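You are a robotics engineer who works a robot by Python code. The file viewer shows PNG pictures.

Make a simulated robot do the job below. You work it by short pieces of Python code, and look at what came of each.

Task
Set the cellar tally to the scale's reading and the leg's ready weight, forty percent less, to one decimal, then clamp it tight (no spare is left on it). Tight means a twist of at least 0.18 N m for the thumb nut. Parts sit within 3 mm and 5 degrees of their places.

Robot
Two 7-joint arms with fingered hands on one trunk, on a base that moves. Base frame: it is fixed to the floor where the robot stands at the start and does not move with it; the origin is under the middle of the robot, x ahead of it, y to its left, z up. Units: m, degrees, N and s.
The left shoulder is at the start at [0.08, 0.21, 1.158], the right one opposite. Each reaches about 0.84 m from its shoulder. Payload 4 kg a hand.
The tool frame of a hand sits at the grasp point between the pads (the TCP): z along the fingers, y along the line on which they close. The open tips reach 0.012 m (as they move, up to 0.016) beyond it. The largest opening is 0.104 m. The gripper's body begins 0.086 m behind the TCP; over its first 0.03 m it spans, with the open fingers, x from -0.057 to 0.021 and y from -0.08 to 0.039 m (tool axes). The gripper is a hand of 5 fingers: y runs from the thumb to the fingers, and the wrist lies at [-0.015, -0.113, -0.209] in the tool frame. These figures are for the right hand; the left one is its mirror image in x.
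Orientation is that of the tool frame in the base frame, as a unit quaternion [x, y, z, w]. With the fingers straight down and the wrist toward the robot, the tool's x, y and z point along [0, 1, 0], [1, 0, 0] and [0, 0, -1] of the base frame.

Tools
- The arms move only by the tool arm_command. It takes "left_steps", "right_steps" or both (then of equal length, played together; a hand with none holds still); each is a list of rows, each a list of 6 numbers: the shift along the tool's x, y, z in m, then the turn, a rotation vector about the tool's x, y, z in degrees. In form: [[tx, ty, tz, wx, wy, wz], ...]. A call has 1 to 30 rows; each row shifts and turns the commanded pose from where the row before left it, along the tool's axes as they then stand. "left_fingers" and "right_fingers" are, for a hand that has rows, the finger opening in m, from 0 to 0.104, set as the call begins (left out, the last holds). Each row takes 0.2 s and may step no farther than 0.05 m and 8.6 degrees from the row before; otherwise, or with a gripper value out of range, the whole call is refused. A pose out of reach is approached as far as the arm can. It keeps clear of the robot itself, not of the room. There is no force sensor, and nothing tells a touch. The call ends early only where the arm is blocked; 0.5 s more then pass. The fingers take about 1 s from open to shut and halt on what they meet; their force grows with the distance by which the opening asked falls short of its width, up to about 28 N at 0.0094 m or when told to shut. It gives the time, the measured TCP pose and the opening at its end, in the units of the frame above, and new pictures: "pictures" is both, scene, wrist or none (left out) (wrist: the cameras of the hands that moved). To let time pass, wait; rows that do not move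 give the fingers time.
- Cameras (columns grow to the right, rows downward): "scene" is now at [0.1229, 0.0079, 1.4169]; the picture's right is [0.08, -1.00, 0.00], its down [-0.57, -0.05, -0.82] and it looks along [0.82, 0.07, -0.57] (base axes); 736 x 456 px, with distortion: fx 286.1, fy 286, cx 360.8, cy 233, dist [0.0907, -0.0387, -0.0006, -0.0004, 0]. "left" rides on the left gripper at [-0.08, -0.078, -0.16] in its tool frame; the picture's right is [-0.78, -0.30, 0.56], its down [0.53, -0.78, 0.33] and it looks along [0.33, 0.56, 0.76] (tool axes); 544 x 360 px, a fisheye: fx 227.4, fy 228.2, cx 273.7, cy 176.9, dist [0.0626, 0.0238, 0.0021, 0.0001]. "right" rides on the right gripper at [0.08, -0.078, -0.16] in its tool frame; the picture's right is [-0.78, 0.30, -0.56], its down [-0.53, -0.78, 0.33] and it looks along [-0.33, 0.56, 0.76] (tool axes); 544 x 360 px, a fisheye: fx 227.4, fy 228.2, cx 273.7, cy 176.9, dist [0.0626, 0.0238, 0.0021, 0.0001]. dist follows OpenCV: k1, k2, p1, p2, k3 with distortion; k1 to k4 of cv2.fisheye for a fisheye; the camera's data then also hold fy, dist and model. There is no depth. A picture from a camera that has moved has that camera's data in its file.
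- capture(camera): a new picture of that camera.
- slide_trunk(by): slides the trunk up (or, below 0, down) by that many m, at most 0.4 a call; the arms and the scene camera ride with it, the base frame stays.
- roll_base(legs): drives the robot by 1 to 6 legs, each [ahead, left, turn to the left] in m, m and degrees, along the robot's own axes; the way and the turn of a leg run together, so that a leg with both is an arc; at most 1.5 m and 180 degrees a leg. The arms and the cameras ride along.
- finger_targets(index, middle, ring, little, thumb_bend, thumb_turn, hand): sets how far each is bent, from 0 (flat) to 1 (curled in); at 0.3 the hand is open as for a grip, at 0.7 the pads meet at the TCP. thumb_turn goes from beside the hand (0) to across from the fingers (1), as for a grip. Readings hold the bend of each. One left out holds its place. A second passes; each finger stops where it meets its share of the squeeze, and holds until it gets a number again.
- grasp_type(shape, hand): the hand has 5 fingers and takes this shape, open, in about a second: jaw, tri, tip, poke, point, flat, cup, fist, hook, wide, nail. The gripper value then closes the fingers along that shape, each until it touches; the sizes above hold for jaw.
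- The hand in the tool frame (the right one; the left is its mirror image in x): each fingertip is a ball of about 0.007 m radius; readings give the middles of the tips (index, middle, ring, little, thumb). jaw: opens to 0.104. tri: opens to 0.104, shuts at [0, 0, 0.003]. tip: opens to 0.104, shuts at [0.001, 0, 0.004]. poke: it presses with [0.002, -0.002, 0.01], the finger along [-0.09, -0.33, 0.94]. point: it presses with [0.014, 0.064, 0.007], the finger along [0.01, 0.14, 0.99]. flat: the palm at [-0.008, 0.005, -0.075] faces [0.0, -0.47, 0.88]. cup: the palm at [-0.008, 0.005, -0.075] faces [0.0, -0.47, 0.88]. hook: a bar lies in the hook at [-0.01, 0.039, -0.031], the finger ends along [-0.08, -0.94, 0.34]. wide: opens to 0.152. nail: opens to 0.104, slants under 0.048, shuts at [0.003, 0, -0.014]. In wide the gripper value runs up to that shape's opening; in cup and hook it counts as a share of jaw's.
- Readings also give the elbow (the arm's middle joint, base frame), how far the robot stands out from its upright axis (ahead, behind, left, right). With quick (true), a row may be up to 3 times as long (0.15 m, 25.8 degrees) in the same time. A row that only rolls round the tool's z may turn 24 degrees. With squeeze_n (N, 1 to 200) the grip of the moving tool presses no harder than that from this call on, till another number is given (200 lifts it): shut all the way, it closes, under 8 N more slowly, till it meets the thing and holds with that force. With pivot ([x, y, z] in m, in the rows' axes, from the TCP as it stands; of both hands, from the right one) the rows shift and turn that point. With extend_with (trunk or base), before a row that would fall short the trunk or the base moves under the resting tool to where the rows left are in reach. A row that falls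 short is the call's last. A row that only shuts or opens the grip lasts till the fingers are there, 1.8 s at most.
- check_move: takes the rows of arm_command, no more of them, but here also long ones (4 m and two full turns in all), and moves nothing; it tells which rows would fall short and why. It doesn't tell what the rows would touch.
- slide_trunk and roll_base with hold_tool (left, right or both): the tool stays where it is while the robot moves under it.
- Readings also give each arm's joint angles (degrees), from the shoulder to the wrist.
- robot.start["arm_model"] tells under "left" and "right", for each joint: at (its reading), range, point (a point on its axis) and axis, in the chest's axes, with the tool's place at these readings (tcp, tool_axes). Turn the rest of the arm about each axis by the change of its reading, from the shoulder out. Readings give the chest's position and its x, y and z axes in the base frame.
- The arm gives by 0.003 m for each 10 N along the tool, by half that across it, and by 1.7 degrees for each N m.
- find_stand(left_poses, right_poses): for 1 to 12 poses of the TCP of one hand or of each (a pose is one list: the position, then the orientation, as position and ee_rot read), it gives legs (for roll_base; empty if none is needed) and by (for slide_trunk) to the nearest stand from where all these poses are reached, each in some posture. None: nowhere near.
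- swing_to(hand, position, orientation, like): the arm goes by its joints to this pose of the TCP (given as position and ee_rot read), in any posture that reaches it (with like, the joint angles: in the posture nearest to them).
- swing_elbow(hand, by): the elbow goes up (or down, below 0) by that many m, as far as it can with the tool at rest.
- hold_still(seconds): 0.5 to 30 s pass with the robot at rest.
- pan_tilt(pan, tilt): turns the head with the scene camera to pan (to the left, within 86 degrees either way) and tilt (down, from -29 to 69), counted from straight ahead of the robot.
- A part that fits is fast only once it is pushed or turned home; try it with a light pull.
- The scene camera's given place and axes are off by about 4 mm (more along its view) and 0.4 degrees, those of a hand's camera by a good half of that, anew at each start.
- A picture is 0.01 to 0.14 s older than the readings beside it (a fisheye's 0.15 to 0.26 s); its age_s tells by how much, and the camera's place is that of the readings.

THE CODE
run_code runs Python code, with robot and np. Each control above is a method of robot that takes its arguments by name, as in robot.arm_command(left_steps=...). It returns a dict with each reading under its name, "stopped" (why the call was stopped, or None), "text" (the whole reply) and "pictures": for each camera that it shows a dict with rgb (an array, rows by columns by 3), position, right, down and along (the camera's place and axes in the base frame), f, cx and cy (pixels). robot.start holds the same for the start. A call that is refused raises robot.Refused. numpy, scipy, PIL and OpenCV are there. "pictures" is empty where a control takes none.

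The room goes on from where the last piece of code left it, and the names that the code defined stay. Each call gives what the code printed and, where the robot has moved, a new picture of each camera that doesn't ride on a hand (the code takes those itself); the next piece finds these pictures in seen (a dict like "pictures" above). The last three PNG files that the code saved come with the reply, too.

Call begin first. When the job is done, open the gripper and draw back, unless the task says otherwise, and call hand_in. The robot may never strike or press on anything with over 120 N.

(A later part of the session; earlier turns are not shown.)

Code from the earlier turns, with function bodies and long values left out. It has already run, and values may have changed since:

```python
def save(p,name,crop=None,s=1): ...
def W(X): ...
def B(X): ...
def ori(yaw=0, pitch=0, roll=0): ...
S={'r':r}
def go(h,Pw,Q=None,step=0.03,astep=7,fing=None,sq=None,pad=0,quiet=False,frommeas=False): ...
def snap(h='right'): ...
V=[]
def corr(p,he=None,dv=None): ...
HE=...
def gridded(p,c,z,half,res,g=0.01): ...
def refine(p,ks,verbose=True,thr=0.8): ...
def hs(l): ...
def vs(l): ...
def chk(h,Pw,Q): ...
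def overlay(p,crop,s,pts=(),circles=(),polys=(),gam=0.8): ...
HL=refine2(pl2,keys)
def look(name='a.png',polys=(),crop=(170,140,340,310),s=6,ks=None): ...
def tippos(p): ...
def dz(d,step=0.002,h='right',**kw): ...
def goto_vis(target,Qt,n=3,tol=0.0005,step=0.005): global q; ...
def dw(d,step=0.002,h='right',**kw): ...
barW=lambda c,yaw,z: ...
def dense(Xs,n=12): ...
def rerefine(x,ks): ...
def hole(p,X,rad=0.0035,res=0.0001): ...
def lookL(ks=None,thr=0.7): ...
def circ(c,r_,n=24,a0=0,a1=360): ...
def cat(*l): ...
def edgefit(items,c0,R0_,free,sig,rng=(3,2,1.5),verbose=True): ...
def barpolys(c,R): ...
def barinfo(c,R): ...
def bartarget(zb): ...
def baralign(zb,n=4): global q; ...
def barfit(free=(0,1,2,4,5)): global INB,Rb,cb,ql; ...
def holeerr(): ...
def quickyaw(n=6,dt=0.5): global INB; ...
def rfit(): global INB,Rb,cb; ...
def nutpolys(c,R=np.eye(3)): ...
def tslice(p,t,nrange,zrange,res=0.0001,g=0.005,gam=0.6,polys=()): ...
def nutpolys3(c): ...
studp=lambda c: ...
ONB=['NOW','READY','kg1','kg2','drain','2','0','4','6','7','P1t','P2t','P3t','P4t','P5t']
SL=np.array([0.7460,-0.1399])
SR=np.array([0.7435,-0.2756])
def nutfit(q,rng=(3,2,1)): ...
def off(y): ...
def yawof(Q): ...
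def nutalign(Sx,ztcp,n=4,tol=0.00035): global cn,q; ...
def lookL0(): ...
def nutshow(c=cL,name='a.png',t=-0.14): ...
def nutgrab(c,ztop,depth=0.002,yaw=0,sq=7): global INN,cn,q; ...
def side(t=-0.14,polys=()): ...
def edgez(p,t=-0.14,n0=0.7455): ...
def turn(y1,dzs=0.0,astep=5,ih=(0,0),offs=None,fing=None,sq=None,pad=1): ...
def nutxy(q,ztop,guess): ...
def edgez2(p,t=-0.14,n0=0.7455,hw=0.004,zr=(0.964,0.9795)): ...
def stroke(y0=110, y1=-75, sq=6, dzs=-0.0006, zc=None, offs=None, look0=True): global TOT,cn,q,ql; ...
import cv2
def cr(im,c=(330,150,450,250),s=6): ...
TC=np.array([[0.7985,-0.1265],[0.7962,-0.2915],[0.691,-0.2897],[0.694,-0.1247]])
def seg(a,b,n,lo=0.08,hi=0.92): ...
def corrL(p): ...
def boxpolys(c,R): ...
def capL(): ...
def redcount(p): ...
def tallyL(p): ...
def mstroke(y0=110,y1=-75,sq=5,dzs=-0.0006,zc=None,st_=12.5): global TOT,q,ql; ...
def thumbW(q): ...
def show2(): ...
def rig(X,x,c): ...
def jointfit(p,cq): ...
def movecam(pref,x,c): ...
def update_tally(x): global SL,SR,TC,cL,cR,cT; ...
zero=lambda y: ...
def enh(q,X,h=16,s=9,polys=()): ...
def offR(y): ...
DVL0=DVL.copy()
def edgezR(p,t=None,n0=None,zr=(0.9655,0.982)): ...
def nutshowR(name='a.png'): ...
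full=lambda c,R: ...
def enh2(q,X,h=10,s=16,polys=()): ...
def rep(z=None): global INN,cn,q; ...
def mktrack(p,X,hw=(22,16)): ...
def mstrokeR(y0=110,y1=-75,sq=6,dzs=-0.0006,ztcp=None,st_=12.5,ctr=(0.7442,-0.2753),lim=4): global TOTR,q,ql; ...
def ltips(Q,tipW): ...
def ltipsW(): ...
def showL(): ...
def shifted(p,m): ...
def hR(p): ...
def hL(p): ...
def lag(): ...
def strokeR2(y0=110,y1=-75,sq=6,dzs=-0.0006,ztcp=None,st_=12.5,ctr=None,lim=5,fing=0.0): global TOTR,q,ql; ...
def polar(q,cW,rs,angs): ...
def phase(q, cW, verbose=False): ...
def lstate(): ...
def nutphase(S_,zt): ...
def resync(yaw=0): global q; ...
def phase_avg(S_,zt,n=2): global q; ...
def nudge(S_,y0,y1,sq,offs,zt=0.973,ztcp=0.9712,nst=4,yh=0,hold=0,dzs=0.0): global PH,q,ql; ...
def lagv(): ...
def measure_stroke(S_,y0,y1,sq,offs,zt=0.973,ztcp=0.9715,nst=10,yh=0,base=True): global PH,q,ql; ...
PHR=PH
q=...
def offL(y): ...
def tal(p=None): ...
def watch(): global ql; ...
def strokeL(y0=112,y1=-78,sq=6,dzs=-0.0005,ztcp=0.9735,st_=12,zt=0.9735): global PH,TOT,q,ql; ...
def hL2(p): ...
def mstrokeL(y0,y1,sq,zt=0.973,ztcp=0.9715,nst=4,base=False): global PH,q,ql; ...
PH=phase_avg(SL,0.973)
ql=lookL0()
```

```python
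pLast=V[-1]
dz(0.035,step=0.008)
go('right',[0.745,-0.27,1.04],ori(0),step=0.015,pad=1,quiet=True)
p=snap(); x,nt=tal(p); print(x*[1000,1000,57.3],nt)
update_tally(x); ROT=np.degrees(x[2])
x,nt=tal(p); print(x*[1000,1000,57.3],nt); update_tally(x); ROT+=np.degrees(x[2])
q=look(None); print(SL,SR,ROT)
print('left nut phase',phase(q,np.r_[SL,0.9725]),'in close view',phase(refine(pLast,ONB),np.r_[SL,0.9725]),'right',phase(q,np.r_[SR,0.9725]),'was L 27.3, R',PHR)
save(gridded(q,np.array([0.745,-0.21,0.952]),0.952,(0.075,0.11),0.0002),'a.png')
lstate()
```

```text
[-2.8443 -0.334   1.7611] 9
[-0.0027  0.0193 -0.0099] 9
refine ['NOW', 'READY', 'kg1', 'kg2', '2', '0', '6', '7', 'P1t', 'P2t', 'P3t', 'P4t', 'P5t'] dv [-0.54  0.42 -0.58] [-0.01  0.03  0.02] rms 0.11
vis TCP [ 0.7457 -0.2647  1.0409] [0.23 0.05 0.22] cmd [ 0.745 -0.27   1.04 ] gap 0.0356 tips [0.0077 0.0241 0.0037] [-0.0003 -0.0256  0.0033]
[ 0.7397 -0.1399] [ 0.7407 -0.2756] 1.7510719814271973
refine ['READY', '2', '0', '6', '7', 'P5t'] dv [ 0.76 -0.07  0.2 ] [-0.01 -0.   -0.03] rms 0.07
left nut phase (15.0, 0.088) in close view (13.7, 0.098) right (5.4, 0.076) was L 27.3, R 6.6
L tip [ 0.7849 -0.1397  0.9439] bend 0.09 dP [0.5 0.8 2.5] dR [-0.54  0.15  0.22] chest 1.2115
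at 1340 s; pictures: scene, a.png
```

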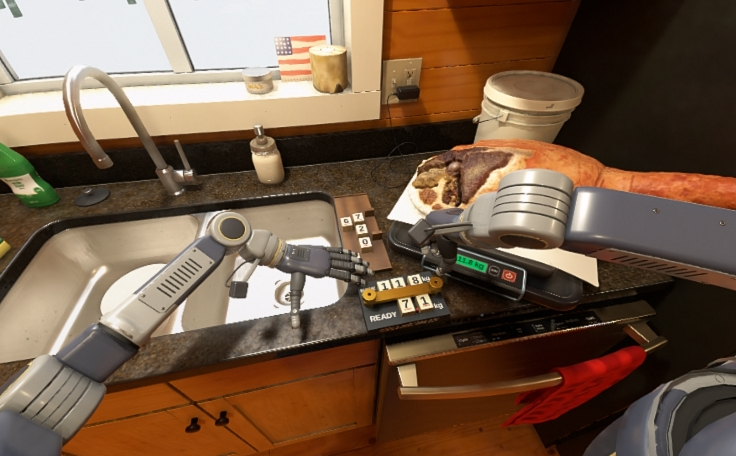

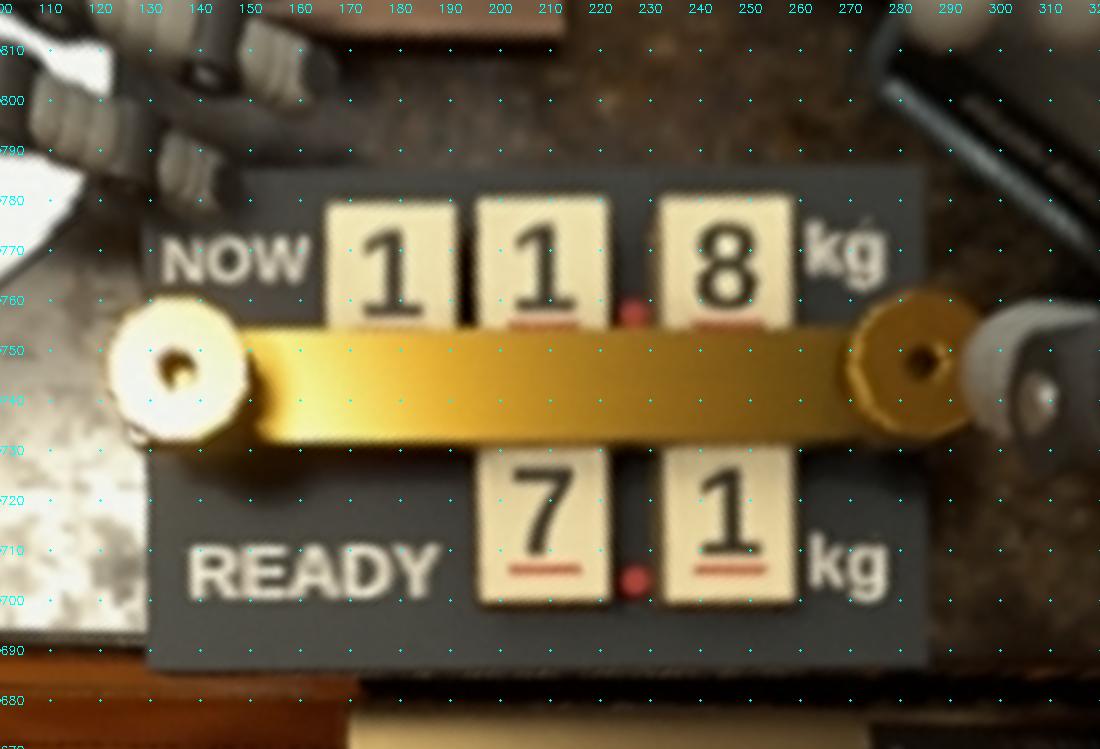

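```python
resync()
go('right',[SL[0],SL[1]-0.0023,1.008],ori(0),step=0.015,fing=0.034,pad=1,quiet=True)
q=look(None)
goto_vis([SL[0]+0.0003,SL[1],0.988],ori(0),n=2,step=0.006)
goto_vis([SL[0]+0.0003,SL[1],0.9715],ori(0),n=2,step=0.003)
cn=nutxy(q,0.973,SL); print(W(cn)); ql=lookL0(); lstate()
trkN=mktrack(ql,np.r_[SR,0.966],hw=(9,9)); trkY=mktrack(ql,np.array([0.709,-0.158,0.938]),hw=(16,11))
PH=phase_avg(SL,0.973); print(PH)
d=mstrokeL(10,-10,20,nst=8,base=True)
save(hs([overlay(q,(200,140,320,260),6,gam=0.65),overlay(ql,(215,40,335,160),6,gam=0.6)]),'a.png')
```

```text
refine ['NOW', 'READY', 'kg1', 'kg2', '2', '0', '6', '7', 'P1t', 'P2t', 'P3t', 'P4t', 'P5t'] dv [-0.55  0.42 -0.57] [-0.01  0.03  0.02] rms 0.11
vis TCP [ 0.7457 -0.2647  1.0409] [0.23 0.05 0.22] cmd [ 0.7452 -0.2668  1.0409] gap 0.0356 tips [0.0077 0.0241 0.0037] [-0.0003 -0.0256  0.0033]
refine ['NOW', 'READY', '2', '0', '6', '7', 'P1t', 'P5t'] dv [ 1.45 -1.12  0.15] [-0.02  0.01  0.09] rms 0.08
vis TCP [ 0.7407 -0.1399  1.0076] [-0.27  0.13  0.24] cmd [ 0.7397 -0.1422  1.008 ] gap 0.0356 tips [0.0077 0.0241 0.0037] [-0.0003 -0.0256  0.0033]
refine ['READY', '2', '0', '6', '7', 'P5t'] dv [ 0.14 -0.25  0.13] [-0.04  0.08  0.05] rms 0.1
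vis TCP [ 0.7404 -0.1396  0.988 ] [ 0.06 -0.19 -0.17] cmd [ 0.7389 -0.1422  0.9884] gap 0.0356 tips [0.0077 0.0241 0.0037] [-0.0003 -0.0256  0.0033]
refine ['drain', '2', '0', '6', '7', 'P5t'] dv [-0.43 -0.35  0.28] [-0.03  0.03  0.02] rms 0.07
vis TCP [ 0.7395 -0.1401  0.9713] [ 0.07  0.3  -0.06] cmd [ 0.7386 -0.1425  0.9718] gap 0.0356 tips [0.0077 0.0241 0.0037] [-0.0003 -0.0256  0.0033]
refine ['drain', '2', '0', '6', '7', 'P5t'] dv [0.78 0.13 0.03] [-0.    0.03  0.04] rms 0.07
vis TCP [ 0.7401 -0.1398  0.9714] [ 0.08 -0.24  0.34] cmd [ 0.7391 -0.1423  0.9721] gap 0.0356 tips [0.0077 0.0241 0.0037] [-0.0003 -0.0256  0.0033]
[ 0.7402 -0.1398  0.973 ]
L tip [ 0.7852 -0.1416  0.9427] bend 0.08 dP [0.5 1.  2.4] dR [-0.54  0.15  0.22] chest 1.2087
13.1
open [-0.08 -0.38 -0.11 -0.06 -0.17 -0.19 -0.13 -0.14]
grip [-0.18 -0.38  0.05  0.1   0.49  0.38  0.44  0.34]
['0.0,-0.0/-0.0', '0.1,0.1/-0.0', '0.1,0.1/-0.0', '0.0,-0.0/-0.0', '0.0,-0.1/-0.0', '-0.0,-0.0/0.0', '0.0,-0.1/0.0', '-0.0,-0.1/0.1']
sq 20 hand 20.0 nut turned 1.0 phase 12.1 released lag -0.14 diff [-0.09 -0.    0.16  0.16  0.66  0.57  0.57  0.49] mean last half 0.57 deg = 0.34 Nm gap 0.0161 [ 0.0078  0.0139  0.0046 -0.0099  0.0142  0.0042 -0.0023 -0.0181  0.0029]
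at 1369 s; pictures: scene, a.png
```

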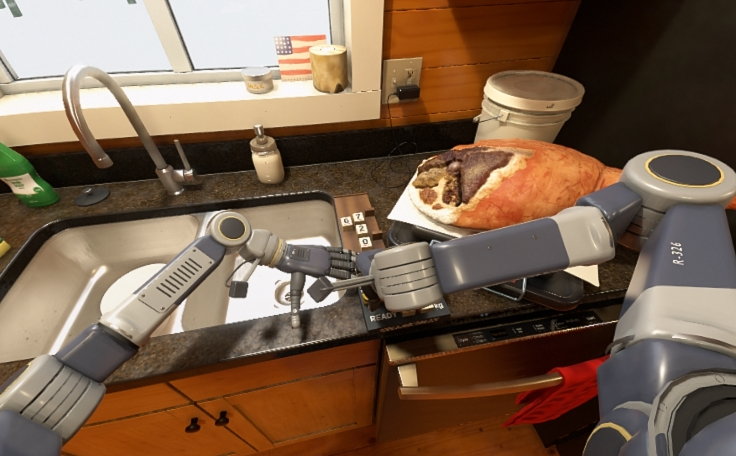

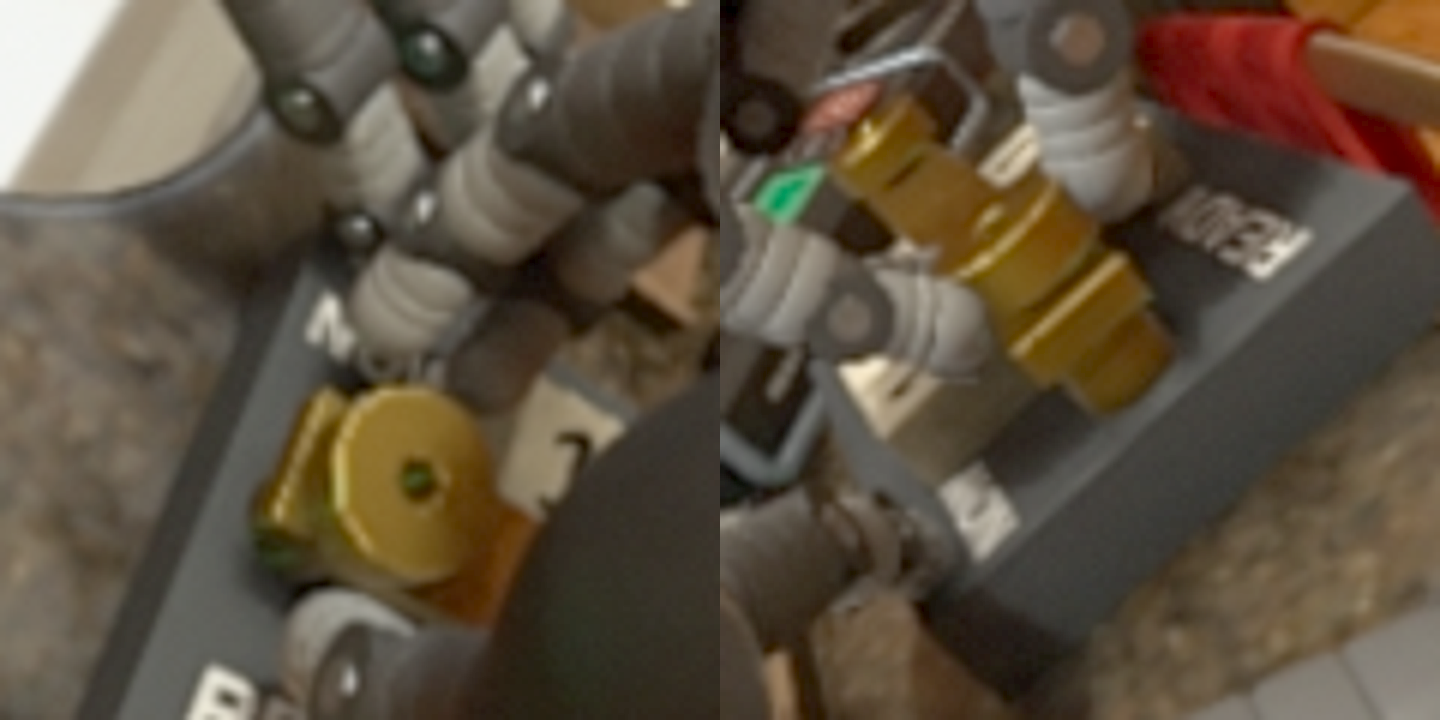

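```python
PHL=PH
dz(0.035,step=0.008); q=look(None); resync()
go('right',[SR[0],SR[1]-0.0022,1.005],ori(0),step=0.015,fing=0.038,pad=1,quiet=True)
q=look(None)
goto_vis([SR[0]+0.0003,SR[1],0.988],ori(0),n=2,step=0.006)
goto_vis([SR[0]+0.0003,SR[1],0.9715],ori(0),n=2,step=0.003)
cn=nutxy(q,0.973,SR); print(W(cn)); ql=lookL0(); lstate()
tA=mktrack(ql,np.r_[SL[0]-0.005,SL[1]+0.008,0.945],hw=(20,14)); tB=mktrack(ql,np.array([0.71,-0.205,0.946]),hw=(13,10))
trkA=lambda p,s=25:(lambda m:(m[0]-1,m[1],m[2]))(tA(p,s)); trkB=lambda p,s=25:(lambda m:(m[0]-0.7,m[1],m[2]))(tB(p,s))
PH=phase_avg(SR,0.973); print(PH,'before',PHR+ROT)
measure_stroke(SR,11,-11,22,offR,nst=8)
save(hs([overlay(q,(200,140,320,260),6,gam=0.65),overlay(ql,(215,40,335,160),6,gam=0.6)]),'a.png')
```

```text
refine ['NOW', 'READY', '2', '0', '6', '7', 'P1t', 'P5t'] dv [ 0.21 -1.34  0.23] [-0.02 -0.    0.02] rms 0.07
vis TCP [ 0.7403 -0.1401  1.0066] [ 0.07 -0.24  0.18] cmd [ 0.7389 -0.1424  1.0071] gap 0.0337 tips [0.0083 0.0245 0.0037] [-0.0013 -0.0248  0.0025]
refine ['NOW', 'READY', '2', '0', '6', '7', 'P1t', 'P5t'] dv [ 1.3  -1.    1.21] [-0.02  0.01  0.12] rms 0.08
vis TCP [ 0.7408 -0.1404  1.0066] [ 0.06  0.37 -0.15] cmd [ 0.7398 -0.1422  1.0066] gap 0.0337 tips [0.0083 0.0245 0.0037] [-0.0013 -0.0248  0.0025]
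refine ['READY', 'kg1', 'kg2', '2', '0', '6', '7', 'P1t', 'P2t', 'P3t', 'P4t', 'P5t'] dv [-0.13  0.27  0.12] [-0.01  0.01  0.11] rms 0.14
vis TCP [ 0.7399 -0.2764  1.0049] [ 0.08  0.38 -0.12] cmd [ 0.7407 -0.2778  1.005 ] gap 0.0374 tips [0.009  0.0263 0.0037] [ 0.     -0.0265  0.0031]
refine ['READY', 'kg1', 'kg2', '2', '0', '6', '7', 'P1t', 'P2t', 'P3t', 'P4t', 'P5t'] dv [ 0.4  -0.22  0.79] [-0. -0. -0.] rms 0.14
vis TCP [ 0.7416 -0.2757  0.9881] [ 0.11 -0.21  0.25] cmd [ 0.7417 -0.2771  0.9881] gap 0.0374 tips [0.009  0.0263 0.0037] [ 0.     -0.0265  0.0031]
refine ['READY', 'kg1', 'kg2', '2', '0', '6', '7', 'P1t', 'P2t', 'P3t', 'P4t', 'P5t'] dv [-1.04 -0.03 -0.63] [-0.06  0.03  0.08] rms 0.14
vis TCP [ 0.7414 -0.2764  0.9876] [-0.42 -0.06 -0.15] cmd [ 0.741 -0.277  0.988] gap 0.0374 tips [0.009  0.0263 0.0037] [ 0.     -0.0265  0.0031]
refine ['READY', 'kg2', '2', '0', '6', '7', 'P1t', 'P2t', 'P3t', 'P4t', 'P5t'] dv [ 0.81 -0.24 -0.94] [-0.01  0.01  0.02] rms 0.15
vis TCP [ 0.7404 -0.2756  0.9718] [ 0.09 -0.06 -0.29] cmd [ 0.7406 -0.2762  0.9719] gap 0.0374 tips [0.009  0.0263 0.0037] [ 0.     -0.0265  0.0031]
refine ['READY', 'kg2', '2', '0', '6', '7', 'P1t', 'P2t', 'P3t', 'P4t', 'P5t'] dv [ 0.72  0.16 -0.45] [-0.03  0.03  0.04] rms 0.15
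vis TCP [ 0.7414 -0.275   0.9711] [0.1  0.37 0.45] cmd [ 0.7411 -0.2762  0.9716] gap 0.0374 tips [0.009  0.0263 0.0037] [ 0.     -0.0265  0.0031]
[ 0.7412 -0.2758  0.973 ]
L tip [ 0.7859 -0.1413  0.9427] bend 0.09 dP [1.  1.4 2.4] dR [-0.54  0.17  0.11] chest 1.2077
8.3 before 8.351071981427197
open [-0.52 -0.31 -0.26 -0.06 -0.08 -0.34 -0.03  0.05]
grip [-0.1  -0.06  0.15 -0.06  0.24  0.39  0.55  0.61]
sq 22 nut turned 0.8 phase 7.5 released lag 0.13 diff [ 0.41  0.25  0.41 -0.    0.32  0.73  0.57  0.56] mean last half 0.55 deg = 0.32 Nm gap 0.0158 [ 0.0088  0.0118  0.0034 -0.0098  0.016   0.0049 -0.0007 -0.0173  0.0014]
at 1403 s; pictures: scene, a.png
```

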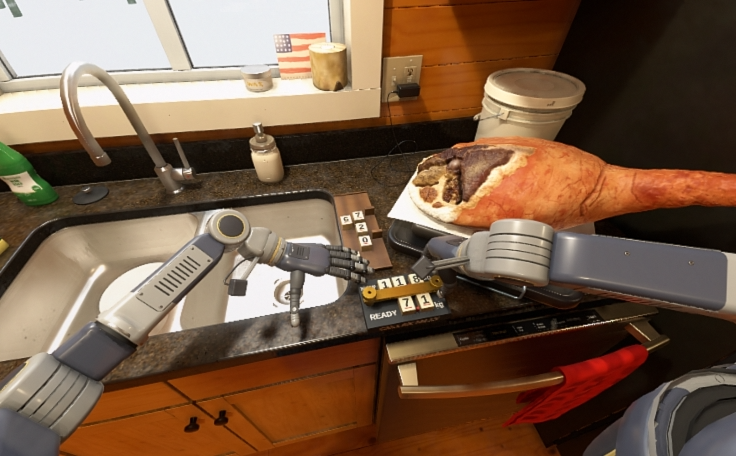

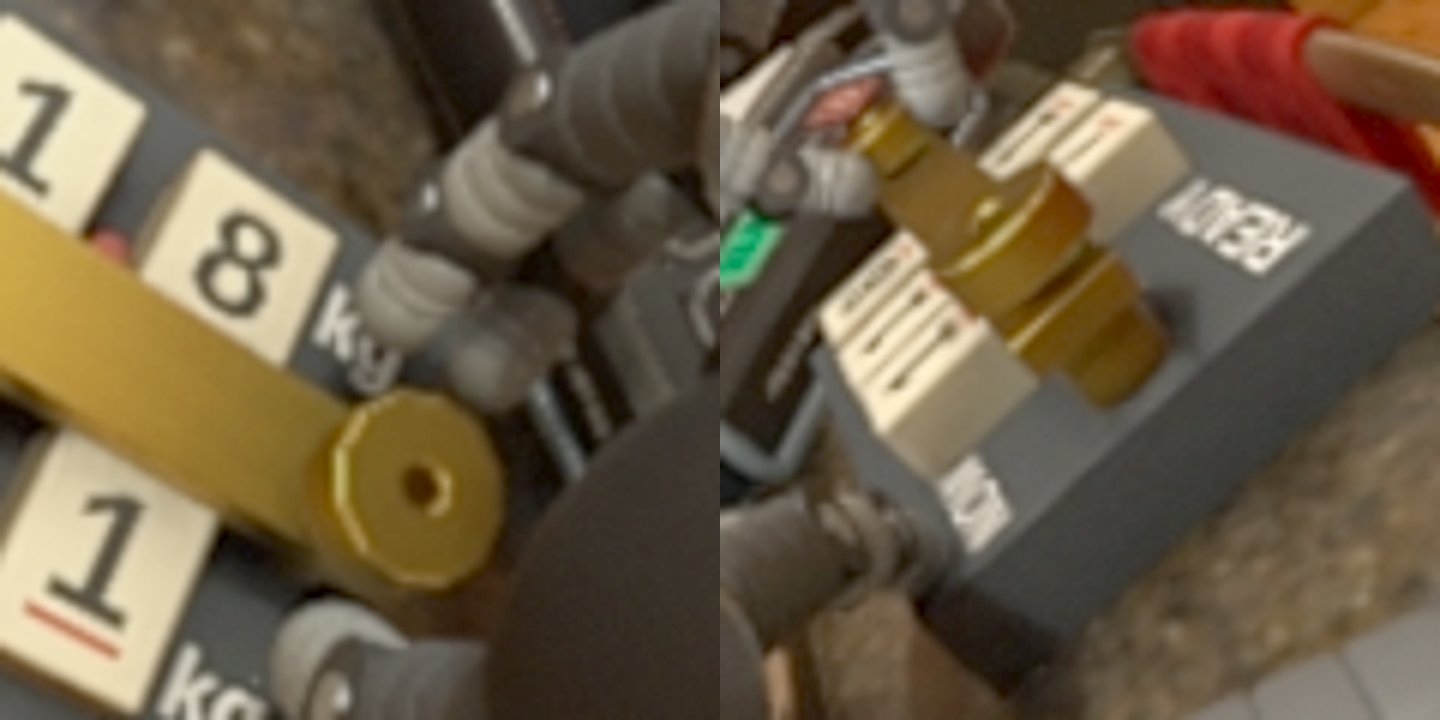

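```python
dz(0.035,step=0.008)
go('right',[0.745,-0.29,1.06],ori(0),step=0.015,pad=1,quiet=True)
dz(0.012,step=0.003,h='left'); dz(0.04,step=0.01,h='left')
go('left',[0.835,0.02,1.06],ori(-90,-45),step=0.015,astep=4,quiet=True)
r=robot.grasp_type(shape='tip',hand='left'); S['r']=r
go('left',[0.835,-0.03,1.03],ori(-90,-60),step=0.015,astep=4,fing=0.021,quiet=True)
go('left',[0.835,-0.085,0.990],ori(-90,-60),step=0.01,pad=1)
ql=lookL0(); q=look(None); x,nt=tal(V[-1]); print(x*[1000,1000,57.3],nt); print(W(ql['position']))
pl=dict(ql); pl['rgb']=(255*np.clip(ql['rgb']/200.,0,1)**0.7).astype(np.uint8)
save(hs([tslice(pl,SL[1],(0.71,0.775),(0.935,1.0),polys=nutpolys3(B(np.r_[SL,0.973]))[:1]),tslice(pl,SL[1],(0.71,0.775),(0.935,1.0))]),'a.png')
zs,v=edgez2(ql,SL[1],SL[0],zr=(0.95,0.98))
from scipy.signal import find_peaks
print([(zs[i].round(4),v[i].round()) for i in find_peaks(v,prominence=6)[0]])
save(cv2.resize(q['rgb'],None,fx=2,fy=2,interpolation=cv2.INTER_CUBIC),'b.png')
```

```text
left t 1415.8 W [ 0.8376 -0.0844  0.9904] yaw/.. [-90.1   0.1 -59.9] gap 0.0192 J [25.0, 42.1, -52.5, 58.7, 130.0, -72.8, -94.6] stopped None
refine ['NOW', 'READY', 'kg1', 'kg2', 'drain', '2', '0', '4', '6', '7', 'P1t', 'P2t', 'P3t', 'P4t', 'P5t'] dv [ 0.72 -0.46 -0.17] [-0.01  0.01  0.02] rms 0.37
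vis TCP [ 0.745  -0.2884  1.0598] [0.08 0.2  0.  ] cmd [ 0.745 -0.29   1.06 ] gap 0.0385 tips [0.0089 0.0258 0.0043] [-0.0004 -0.0262  0.003 ]
[-0.554  -0.2593 -0.8445] 9
[0.7556 0.0945 0.9998]
[(np.float64(0.9569), np.float32(108.0)), (np.float64(0.9716), np.float32(152.0))]
at 1417 s; pictures: scene, a.png, b.png
```

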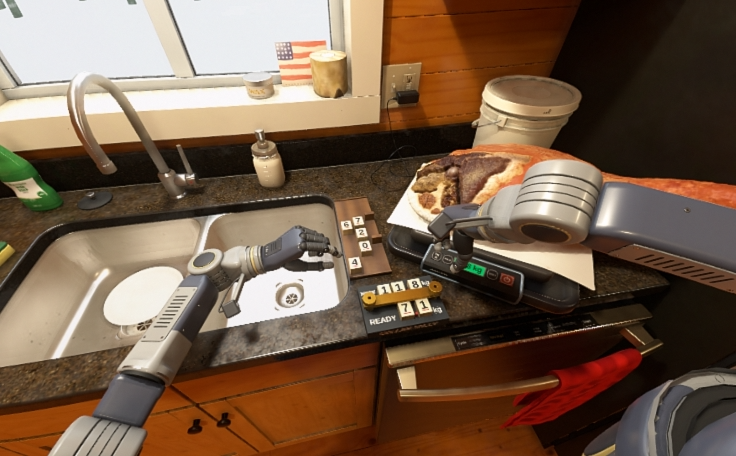

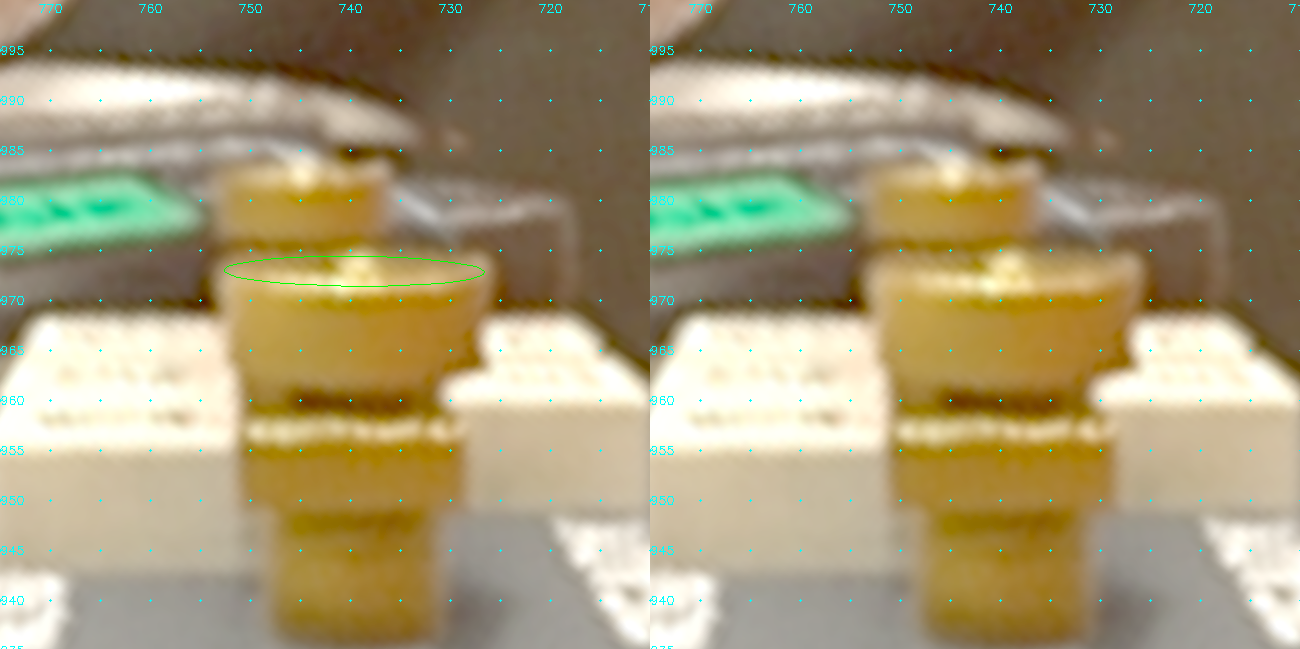

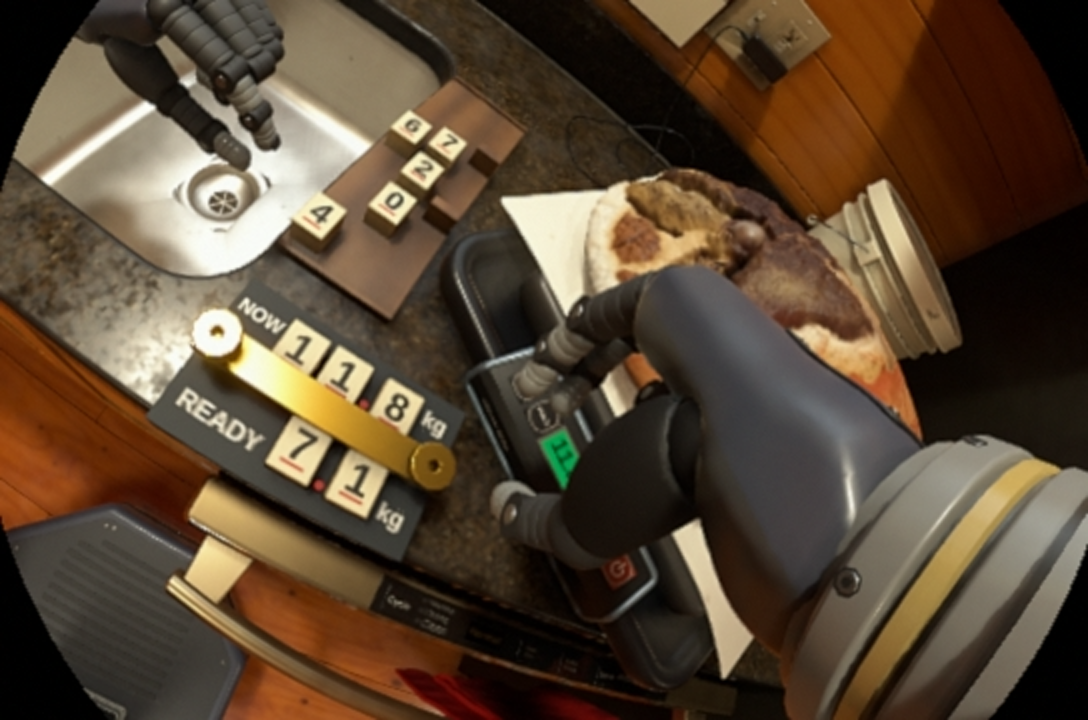

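```python
Ls=[p for p in V if p['h']=='left']
for i,p in enumerate(Ls): print(i,W(p['P']).round(3),end=' ; ')
idx=[i for i,p in enumerate(Ls) if abs(W(p['P'])[1]+0.03)<0.006 and abs(W(p['P'])[2]-1.0)<0.005]
print(idx)
def corrL0(p):
    pp=corr(p,HL); pp['P'],pp['Q']=p['P'],p['Q']; return corr(pp,np.zeros(6),DVL0)
ims=[]
for i in idx[:15]:
    im=tslice(corrL0(Ls[i]),-0.14,(0.725,0.765),(0.945,0.99),res=0.00015).copy(); cv2.putText(im,str(i),(200,40),0,0.8,(255,255,255),2); ims.append(im)
while len(ims)%5: ims.append(ims[-1]*0)
save(vs([hs(ims[i:i+5]) for i in range(0,len(ims),5)]),'a.png')
```

```text
0 [ 0.826 -0.1    1.028] ; 1 [ 0.826 -0.1    1.028] ; 2 [ 0.826 -0.1    1.028] ; 3 [ 0.826 -0.1    1.028] ; 4 [ 0.826 -0.1    1.028] ; 5 [ 0.826 -0.1    1.028] ; 6 [ 0.826 -0.1    1.028] ; 7 [ 0.826 -0.1    1.028] ; 8 [ 0.826 -0.1    1.028] ; 9 [ 0.826 -0.1    1.028] ; 10 [ 0.826 -0.1    1.028] ; 11 [ 0.826 -0.1    1.028] ; 12 [ 0.836 -0.09   1.   ] ; 13 [ 0.838 -0.03   1.001] ; 14 [ 0.838 -0.03   1.001] ; 15 [ 0.838 -0.03   1.001] ; 16 [ 0.838 -0.03   1.001] ; 17 [ 0.838 -0.03   1.001] ; 18 [ 0.838 -0.03   1.001] ; 19 [ 0.837 -0.03   1.001] ; 20 [ 0.838 -0.03   1.001] ; 21 [ 0.838 -0.03   1.001] ; 22 [ 0.837 -0.03   1.001] ; 23 [ 0.838 -0.03   1.001] ; 24 [ 0.837 -0.029  1.   ] ; 25 [ 0.837 -0.029  1.   ] ; 26 [ 0.838 -0.03   1.   ] ; 27 [ 0.838 -0.03   1.   ] ; 28 [ 0.838 -0.03   1.   ] ; 29 [ 0.838 -0.03   1.   ] ; 30 [ 0.838 -0.03   1.   ] ; 31 [ 0.838 -0.03   1.   ] ; 32 [ 0.838 -0.029  1.   ] ; 33 [ 0.837 -0.03   1.   ] ; 34 [ 0.838 -0.029  1.001] ; 35 [ 0.838 -0.03   1.   ] ; 36 [ 0.837 -0.029  1.   ] ; 37 [0.812 0.1   1.1  ] ; 38 [ 0.836 -0.094  1.008] ; 39 [ 0.836 -0.094  1.008] ; 40 [ 0.836 -0.094  1.008] ; 41 [ 0.836 -0.094  1.008] ; 42 [ 0.836 -0.095  1.008] ;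 43 [ 0.836 -0.095  1.008] ; 44 [ 0.836 -0.095  1.008] ; 45 [ 0.837 -0.095  1.008] ; 46 [ 0.836 -0.095  1.008] ; 47 [ 0.837 -0.094  1.008] ; 48 [ 0.837 -0.094  1.008] ; 49 [ 0.837 -0.094  1.008] ; 50 [ 0.836 -0.095  1.008] ; 51 [ 0.836 -0.095  1.008] ; 52 [ 0.836 -0.095  1.008] ; 53 [0.836 0.02  1.059] ; 54 [ 0.811 -0.06   0.945] ; 55 [ 0.81  -0.063  0.907] ; 56 [ 0.811 -0.062  0.905] ; 57 [ 0.811 -0.062  0.905] ; 58 [ 0.811 -0.062  0.905] ; 59 [ 0.811 -0.063  0.906] ; 60 [ 0.811 -0.063  0.906] ; 61 [ 0.811 -0.063  0.906] ; 62 [ 0.811 -0.063  0.906] ; 63 [ 0.812 -0.062  0.905] ; 64 [ 0.812 -0.062  0.905] ; 65 [ 0.81  -0.063  0.906] ; 66 [ 0.81  -0.061  0.905] ; 67 [ 0.811 -0.062  0.904] ; 68 [ 0.811 -0.063  0.905] ; 69 [ 0.809 -0.063  0.905] ; 70 [ 0.81  -0.062  0.905] ; 71 [ 0.838 -0.084  0.99 ] ; [13, 14, 15, 16, 17, 18, 19, 20, 21, 22, 23, 24, 25, 26, 27, 28, 29, 30, 31, 32, 33, 34, 35, 36]
at 1417 s; pictures: a.png
```

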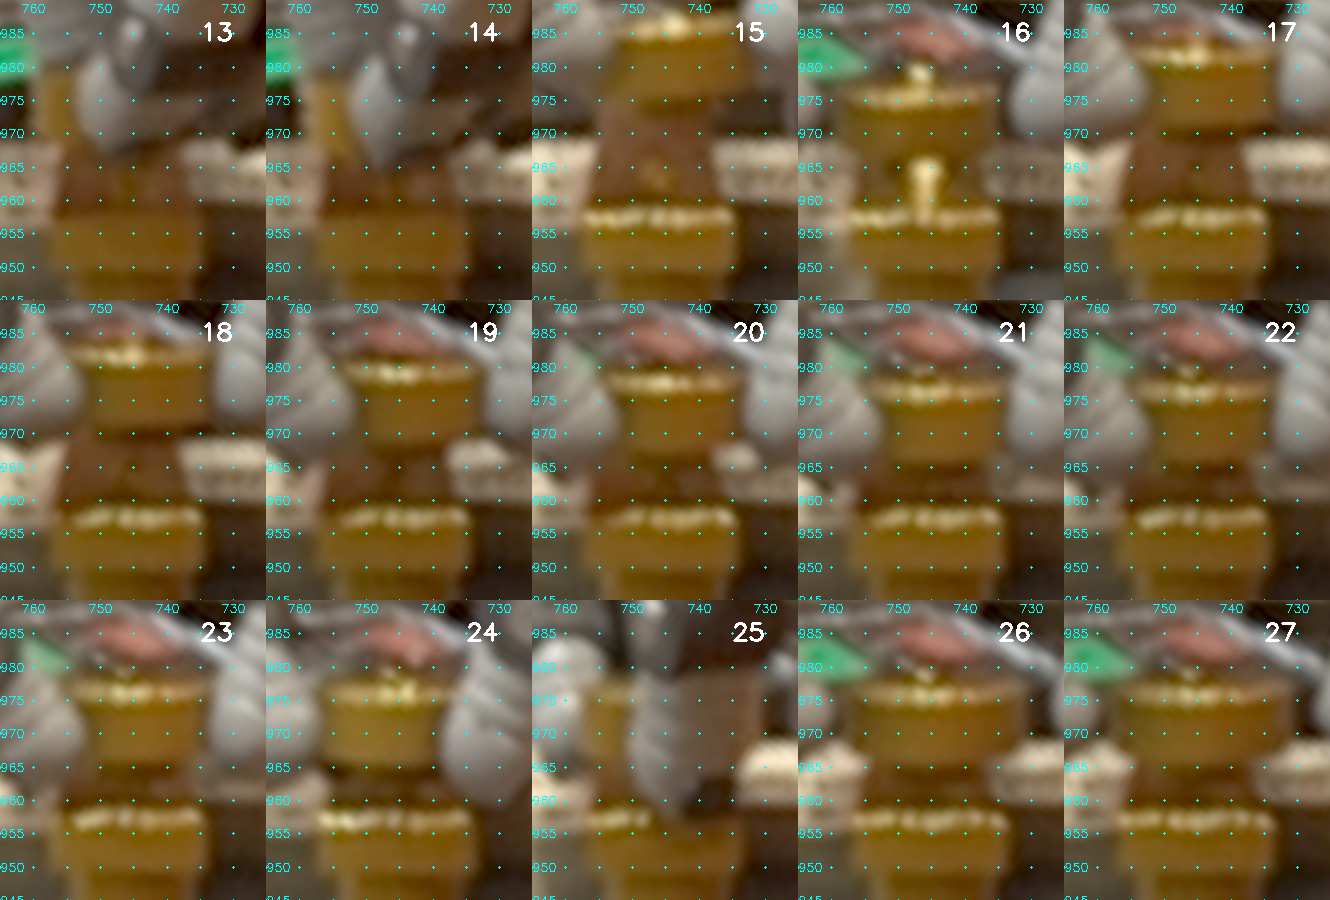

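```python
def rimz(p,n0,t,zr,hw=0.005):
    zs,v=edgez2(p,t,n0,hw=hw,zr=zr); return round(float(zs[v.argmax()])*1000,2)
j=[k for k,p in enumerate(V) if p is Ls[16]][0]
for k in (j-1,j+1):
    if V[k]['h']=='right':
        qq=corr(V[k],HE,np.zeros(6)); print(k,W(V[k]['P']),W(nutxy(qq,0.973,[0.746,-0.167])))
p=corrL0(Ls[16])
for tn in (-0.165,-0.167,-0.170):
    print('resting nut1',tn,[rimz(p,0.747+dn,tn+0.0125,(0.967,0.9735),0.002) for dn in(-0.004,0.004)],'bar',rimz(p,0.752,-0.1399+0.0112,(0.955,0.963),0.003),rimz(p,0.740,-0.1399+0.0112,(0.955,0.963),0.003))
for i,ttl in ((27,75),(30,250),(32,620),(36,1360)):
    p=corrL0(Ls[i]); print('left nut',ttl,rimz(p,0.745,-0.1399+0.0125,(0.968,0.98)),'bar',rimz(p,0.745,-0.1399+0.0112,(0.955,0.963)))
for i,tn in ((38,-0.2371),(41,-0.2399)):
    p=corrL(Ls[i]); print(i,'resting nut2',rimz(p,0.745,tn+0.0125,(0.967,0.9745)),'left nut(1360)',rimz(p,0.745,-0.1395+0.0125,(0.968,0.9755)),'bar',rimz(p,0.745,-0.1395+0.0112,(0.955,0.963)))
p=corrL(Ls[71]); print('now: right',rimz(p,0.7395,SR[1]+0.0125,(0.967,0.978)),'left',rimz(p,0.7395,SL[1]+0.0125,(0.968,0.9755)),'bar',rimz(p,0.7395,SL[1]+0.0112,(0.955,0.963)))
```

```text
209 [ 0.7471 -0.1672  0.9742] [ 0.7472 -0.1668  0.973 ]
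211 [ 0.7473 -0.1663  0.9712] [ 0.7483 -0.1667  0.973 ]
resting nut1 -0.165 [973.5, 973.5] bar 959.25 959.45
resting nut1 -0.167 [973.5, 973.5] bar 959.25 959.45
resting nut1 -0.17 [973.5, 973.2] bar 959.25 959.45
left nut 75 977.2 bar 959.0
left nut 250 976.65 bar 959.0
left nut 620 975.65 bar 959.0
left nut 1360 973.8 bar 959.25
38 resting nut2 972.15 left nut(1360) 972.7 bar 958.0
41 resting nut2 972.0 left nut(1360) 972.7 bar 958.05
now: right 973.5 left 973.15 bar 959.05
at 1417 s; pictures: none, as the robot has not moved
```

```python
x,nt=tal(); update_tally(x); q=look(None)
fin=gridded(q,np.array([0.745,-0.21,0.952]),0.952,(0.075,0.11),0.00025)
go('left',[0.83,-0.02,1.04],ori(-90,-55),step=0.015,astep=4,quiet=True)
go('left',[0.78,0.13,1.12],ori(-70,-42),step=0.02,astep=5,quiet=True)
r=robot.grasp_type(shape='jaw',hand='left'); S['r']=r
go('left',[0.70,0.24,1.14],ori(-55,-35),step=0.02,astep=5,fing=0.10)
go('right',[0.72,-0.32,1.13],ori(0),step=0.02,quiet=True)
r=robot.grasp_type(shape='jaw',hand='right'); S['r']=r
r=chk('right',[0.64,-0.42,1.14],ori(10))
go('right',[0.64,-0.42,1.14],ori(10),step=0.02,astep=4,fing=0.10,pad=1)
S['r']=robot.hold_still(seconds=3)
ps=robot.capture(camera='scene')['pictures']['scene']; pr=robot.capture(camera='right')['pictures']['right']
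save(fin,'a.png'); save(cr(ps['rgb'],(320,180,540,350),6),'b.png'); save(cv2.resize(pr['rgb'],None,fx=2,fy=2,interpolation=cv2.INTER_CUBIC),'c.png')
print(SL,SR,TC)
```

```text
refine ['NOW', 'READY', 'kg1', 'kg2', 'drain', '2', '0', '4', '6', '7', 'P1t', 'P2t', 'P3t', 'P4t', 'P5t'] dv [-0.03 -0.66  0.35] [ 0.02  0.   -0.04] rms 0.11
vis TCP [ 0.7442 -0.2886  1.0604] [0.03 0.19 0.03] cmd [ 0.745 -0.29   1.06 ] gap 0.0385 tips [0.0089 0.0258 0.0043] [-0.0004 -0.0262  0.003 ]
left t 1424.6 W [0.7    0.2409 1.1403] yaw/.. [-60.1 -19.7 -29.7] gap 0.0981 J [91.2, 53.1, -47.9, 107.1, 116.8, -87.1, -42.6] stopped None
every row is in reach
right fingertips at the last pose, as now bent (base frame): [[0.773, -0.215, 1.137], [0.781, -0.23, 1.136], [0.783, -0.248, 1.138], [0.788, -0.263, 1.155], [0.67, -0.268, 1.139]]
right t 1429.7 W [ 0.6386 -0.4183  1.1407] yaw/.. [ 9.7  0.3 -0.1] gap 0.0971 J [101.8, 77.8, -46.6, 120.3, 97.0, -96.9, 6.3] stopped None
[ 0.7401 -0.1401] [ 0.7391 -0.2758] [[ 0.7925 -0.1261]
 [ 0.792  -0.2911]
 [ 0.6868 -0.2905]
 [ 0.688  -0.1255]]
at 1433 s; pictures: scene, a.png, b.png, c.png
```

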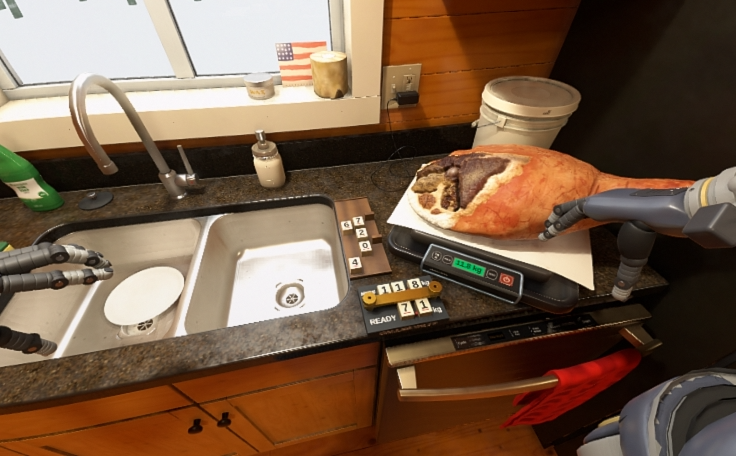

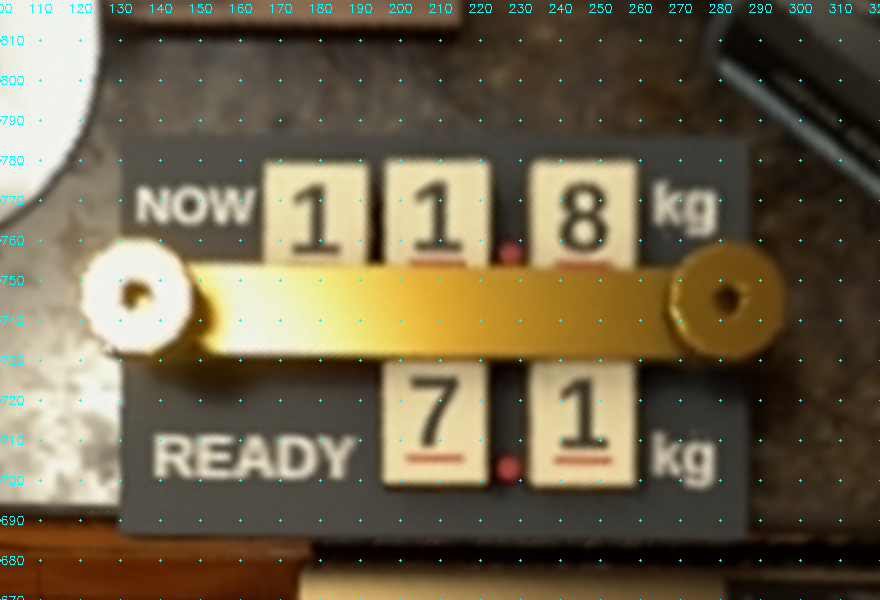

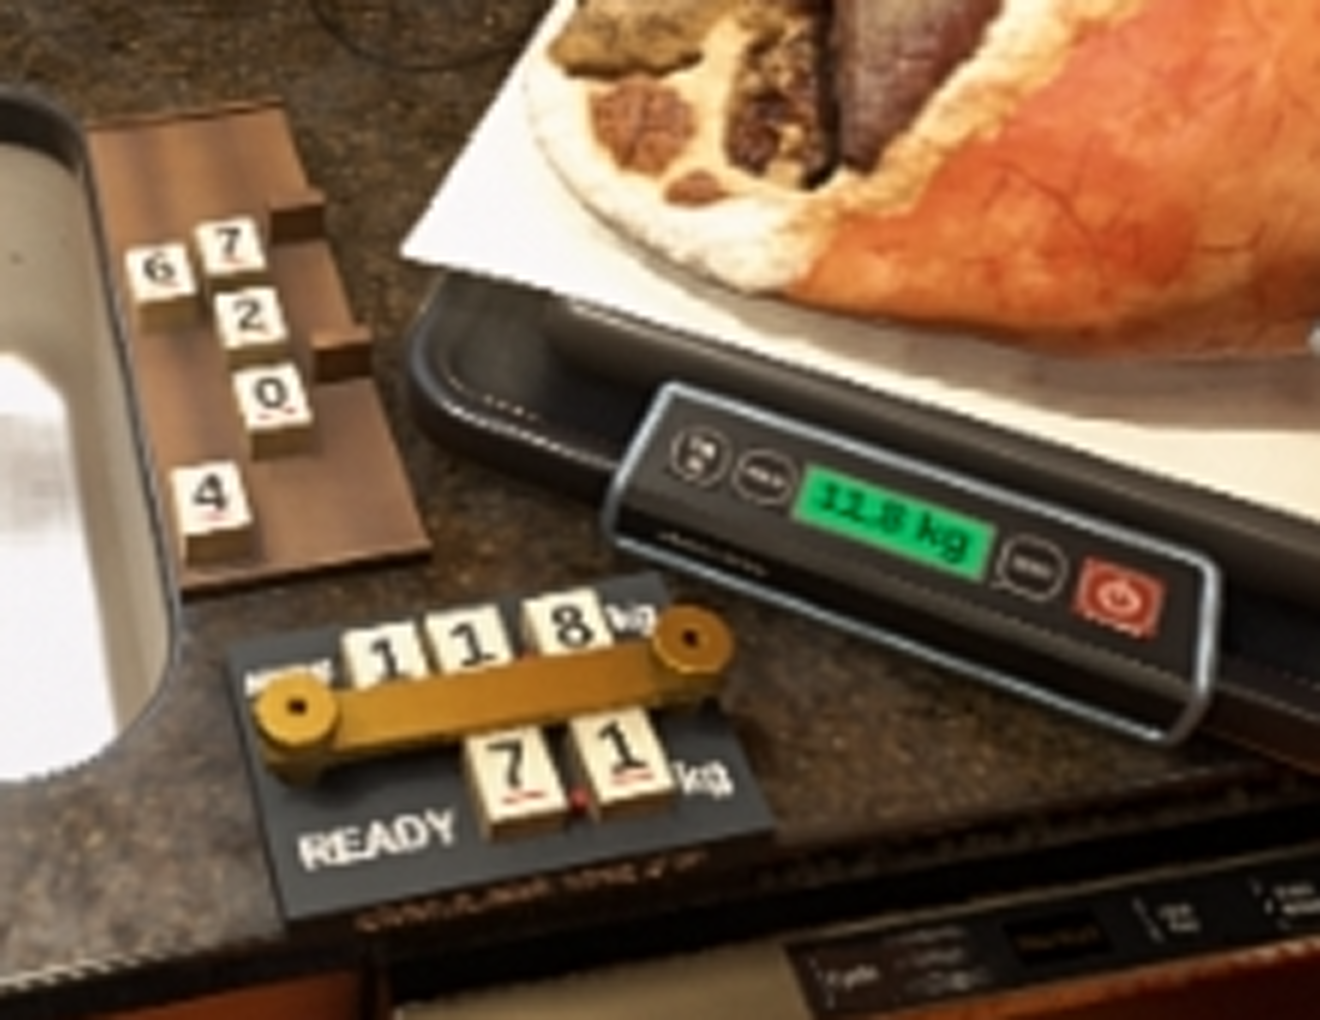

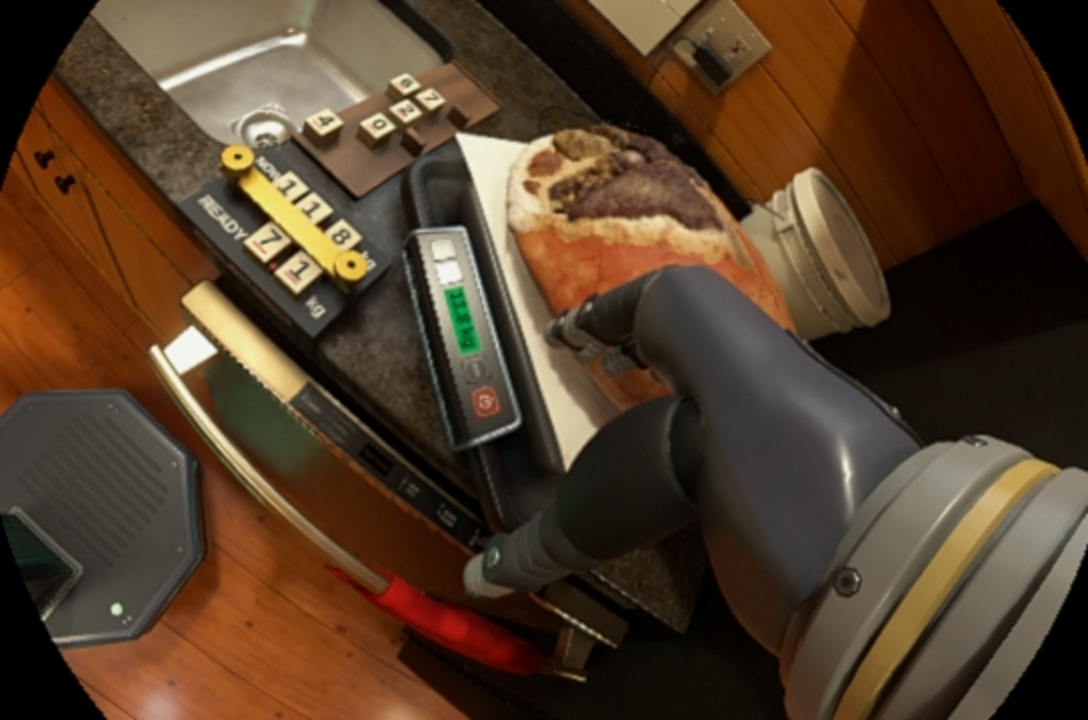

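```python
best=[]
for k,p in enumerate(V):
    if p['h']!='right': continue
    im=p['rgb'].astype(int); m=(im[...,1]>140)&(im[...,1]>im[...,0]+70)&(im[...,1]>im[...,2]+25)
    if m.sum()>50: best.append((int(m.sum()),k))
best.sort(reverse=True); print(best[:8],len(V))
ims=[]
for p in [V[best[0][1]],V[best[2][1]],V[best[5][1]],pr]:
    im=p['rgb'].astype(int); m=(im[...,1]>140)&(im[...,1]>im[...,0]+70)&(im[...,1]>im[...,2]+25)
    ys,xs_=np.nonzero(m); c=np.array([np.median(xs_),np.median(ys)]); u,s_,vt=np.linalg.svd(np.c_[xs_,ys]-c,full_matrices=False); a=np.degrees(np.arctan2(vt[0,1],vt[0,0]))
    M=cv2.getRotationMatrix2D((float(c[0]),float(c[1])),float(a),8); M[:,2]+=np.array([320,130])-c
    w=cv2.warpAffine(p['rgb'],M,(640,260),flags=cv2.INTER_CUBIC); ims.append(hs([w,w[::-1,::-1].copy()]))
save(vs(ims),'a.png')
```

```text
[(1236, 275), (709, 274), (691, 273), (679, 276), (617, 277), (544, 321), (524, 177), (492, 323)] 452
at 1433 s; pictures: a.png
```

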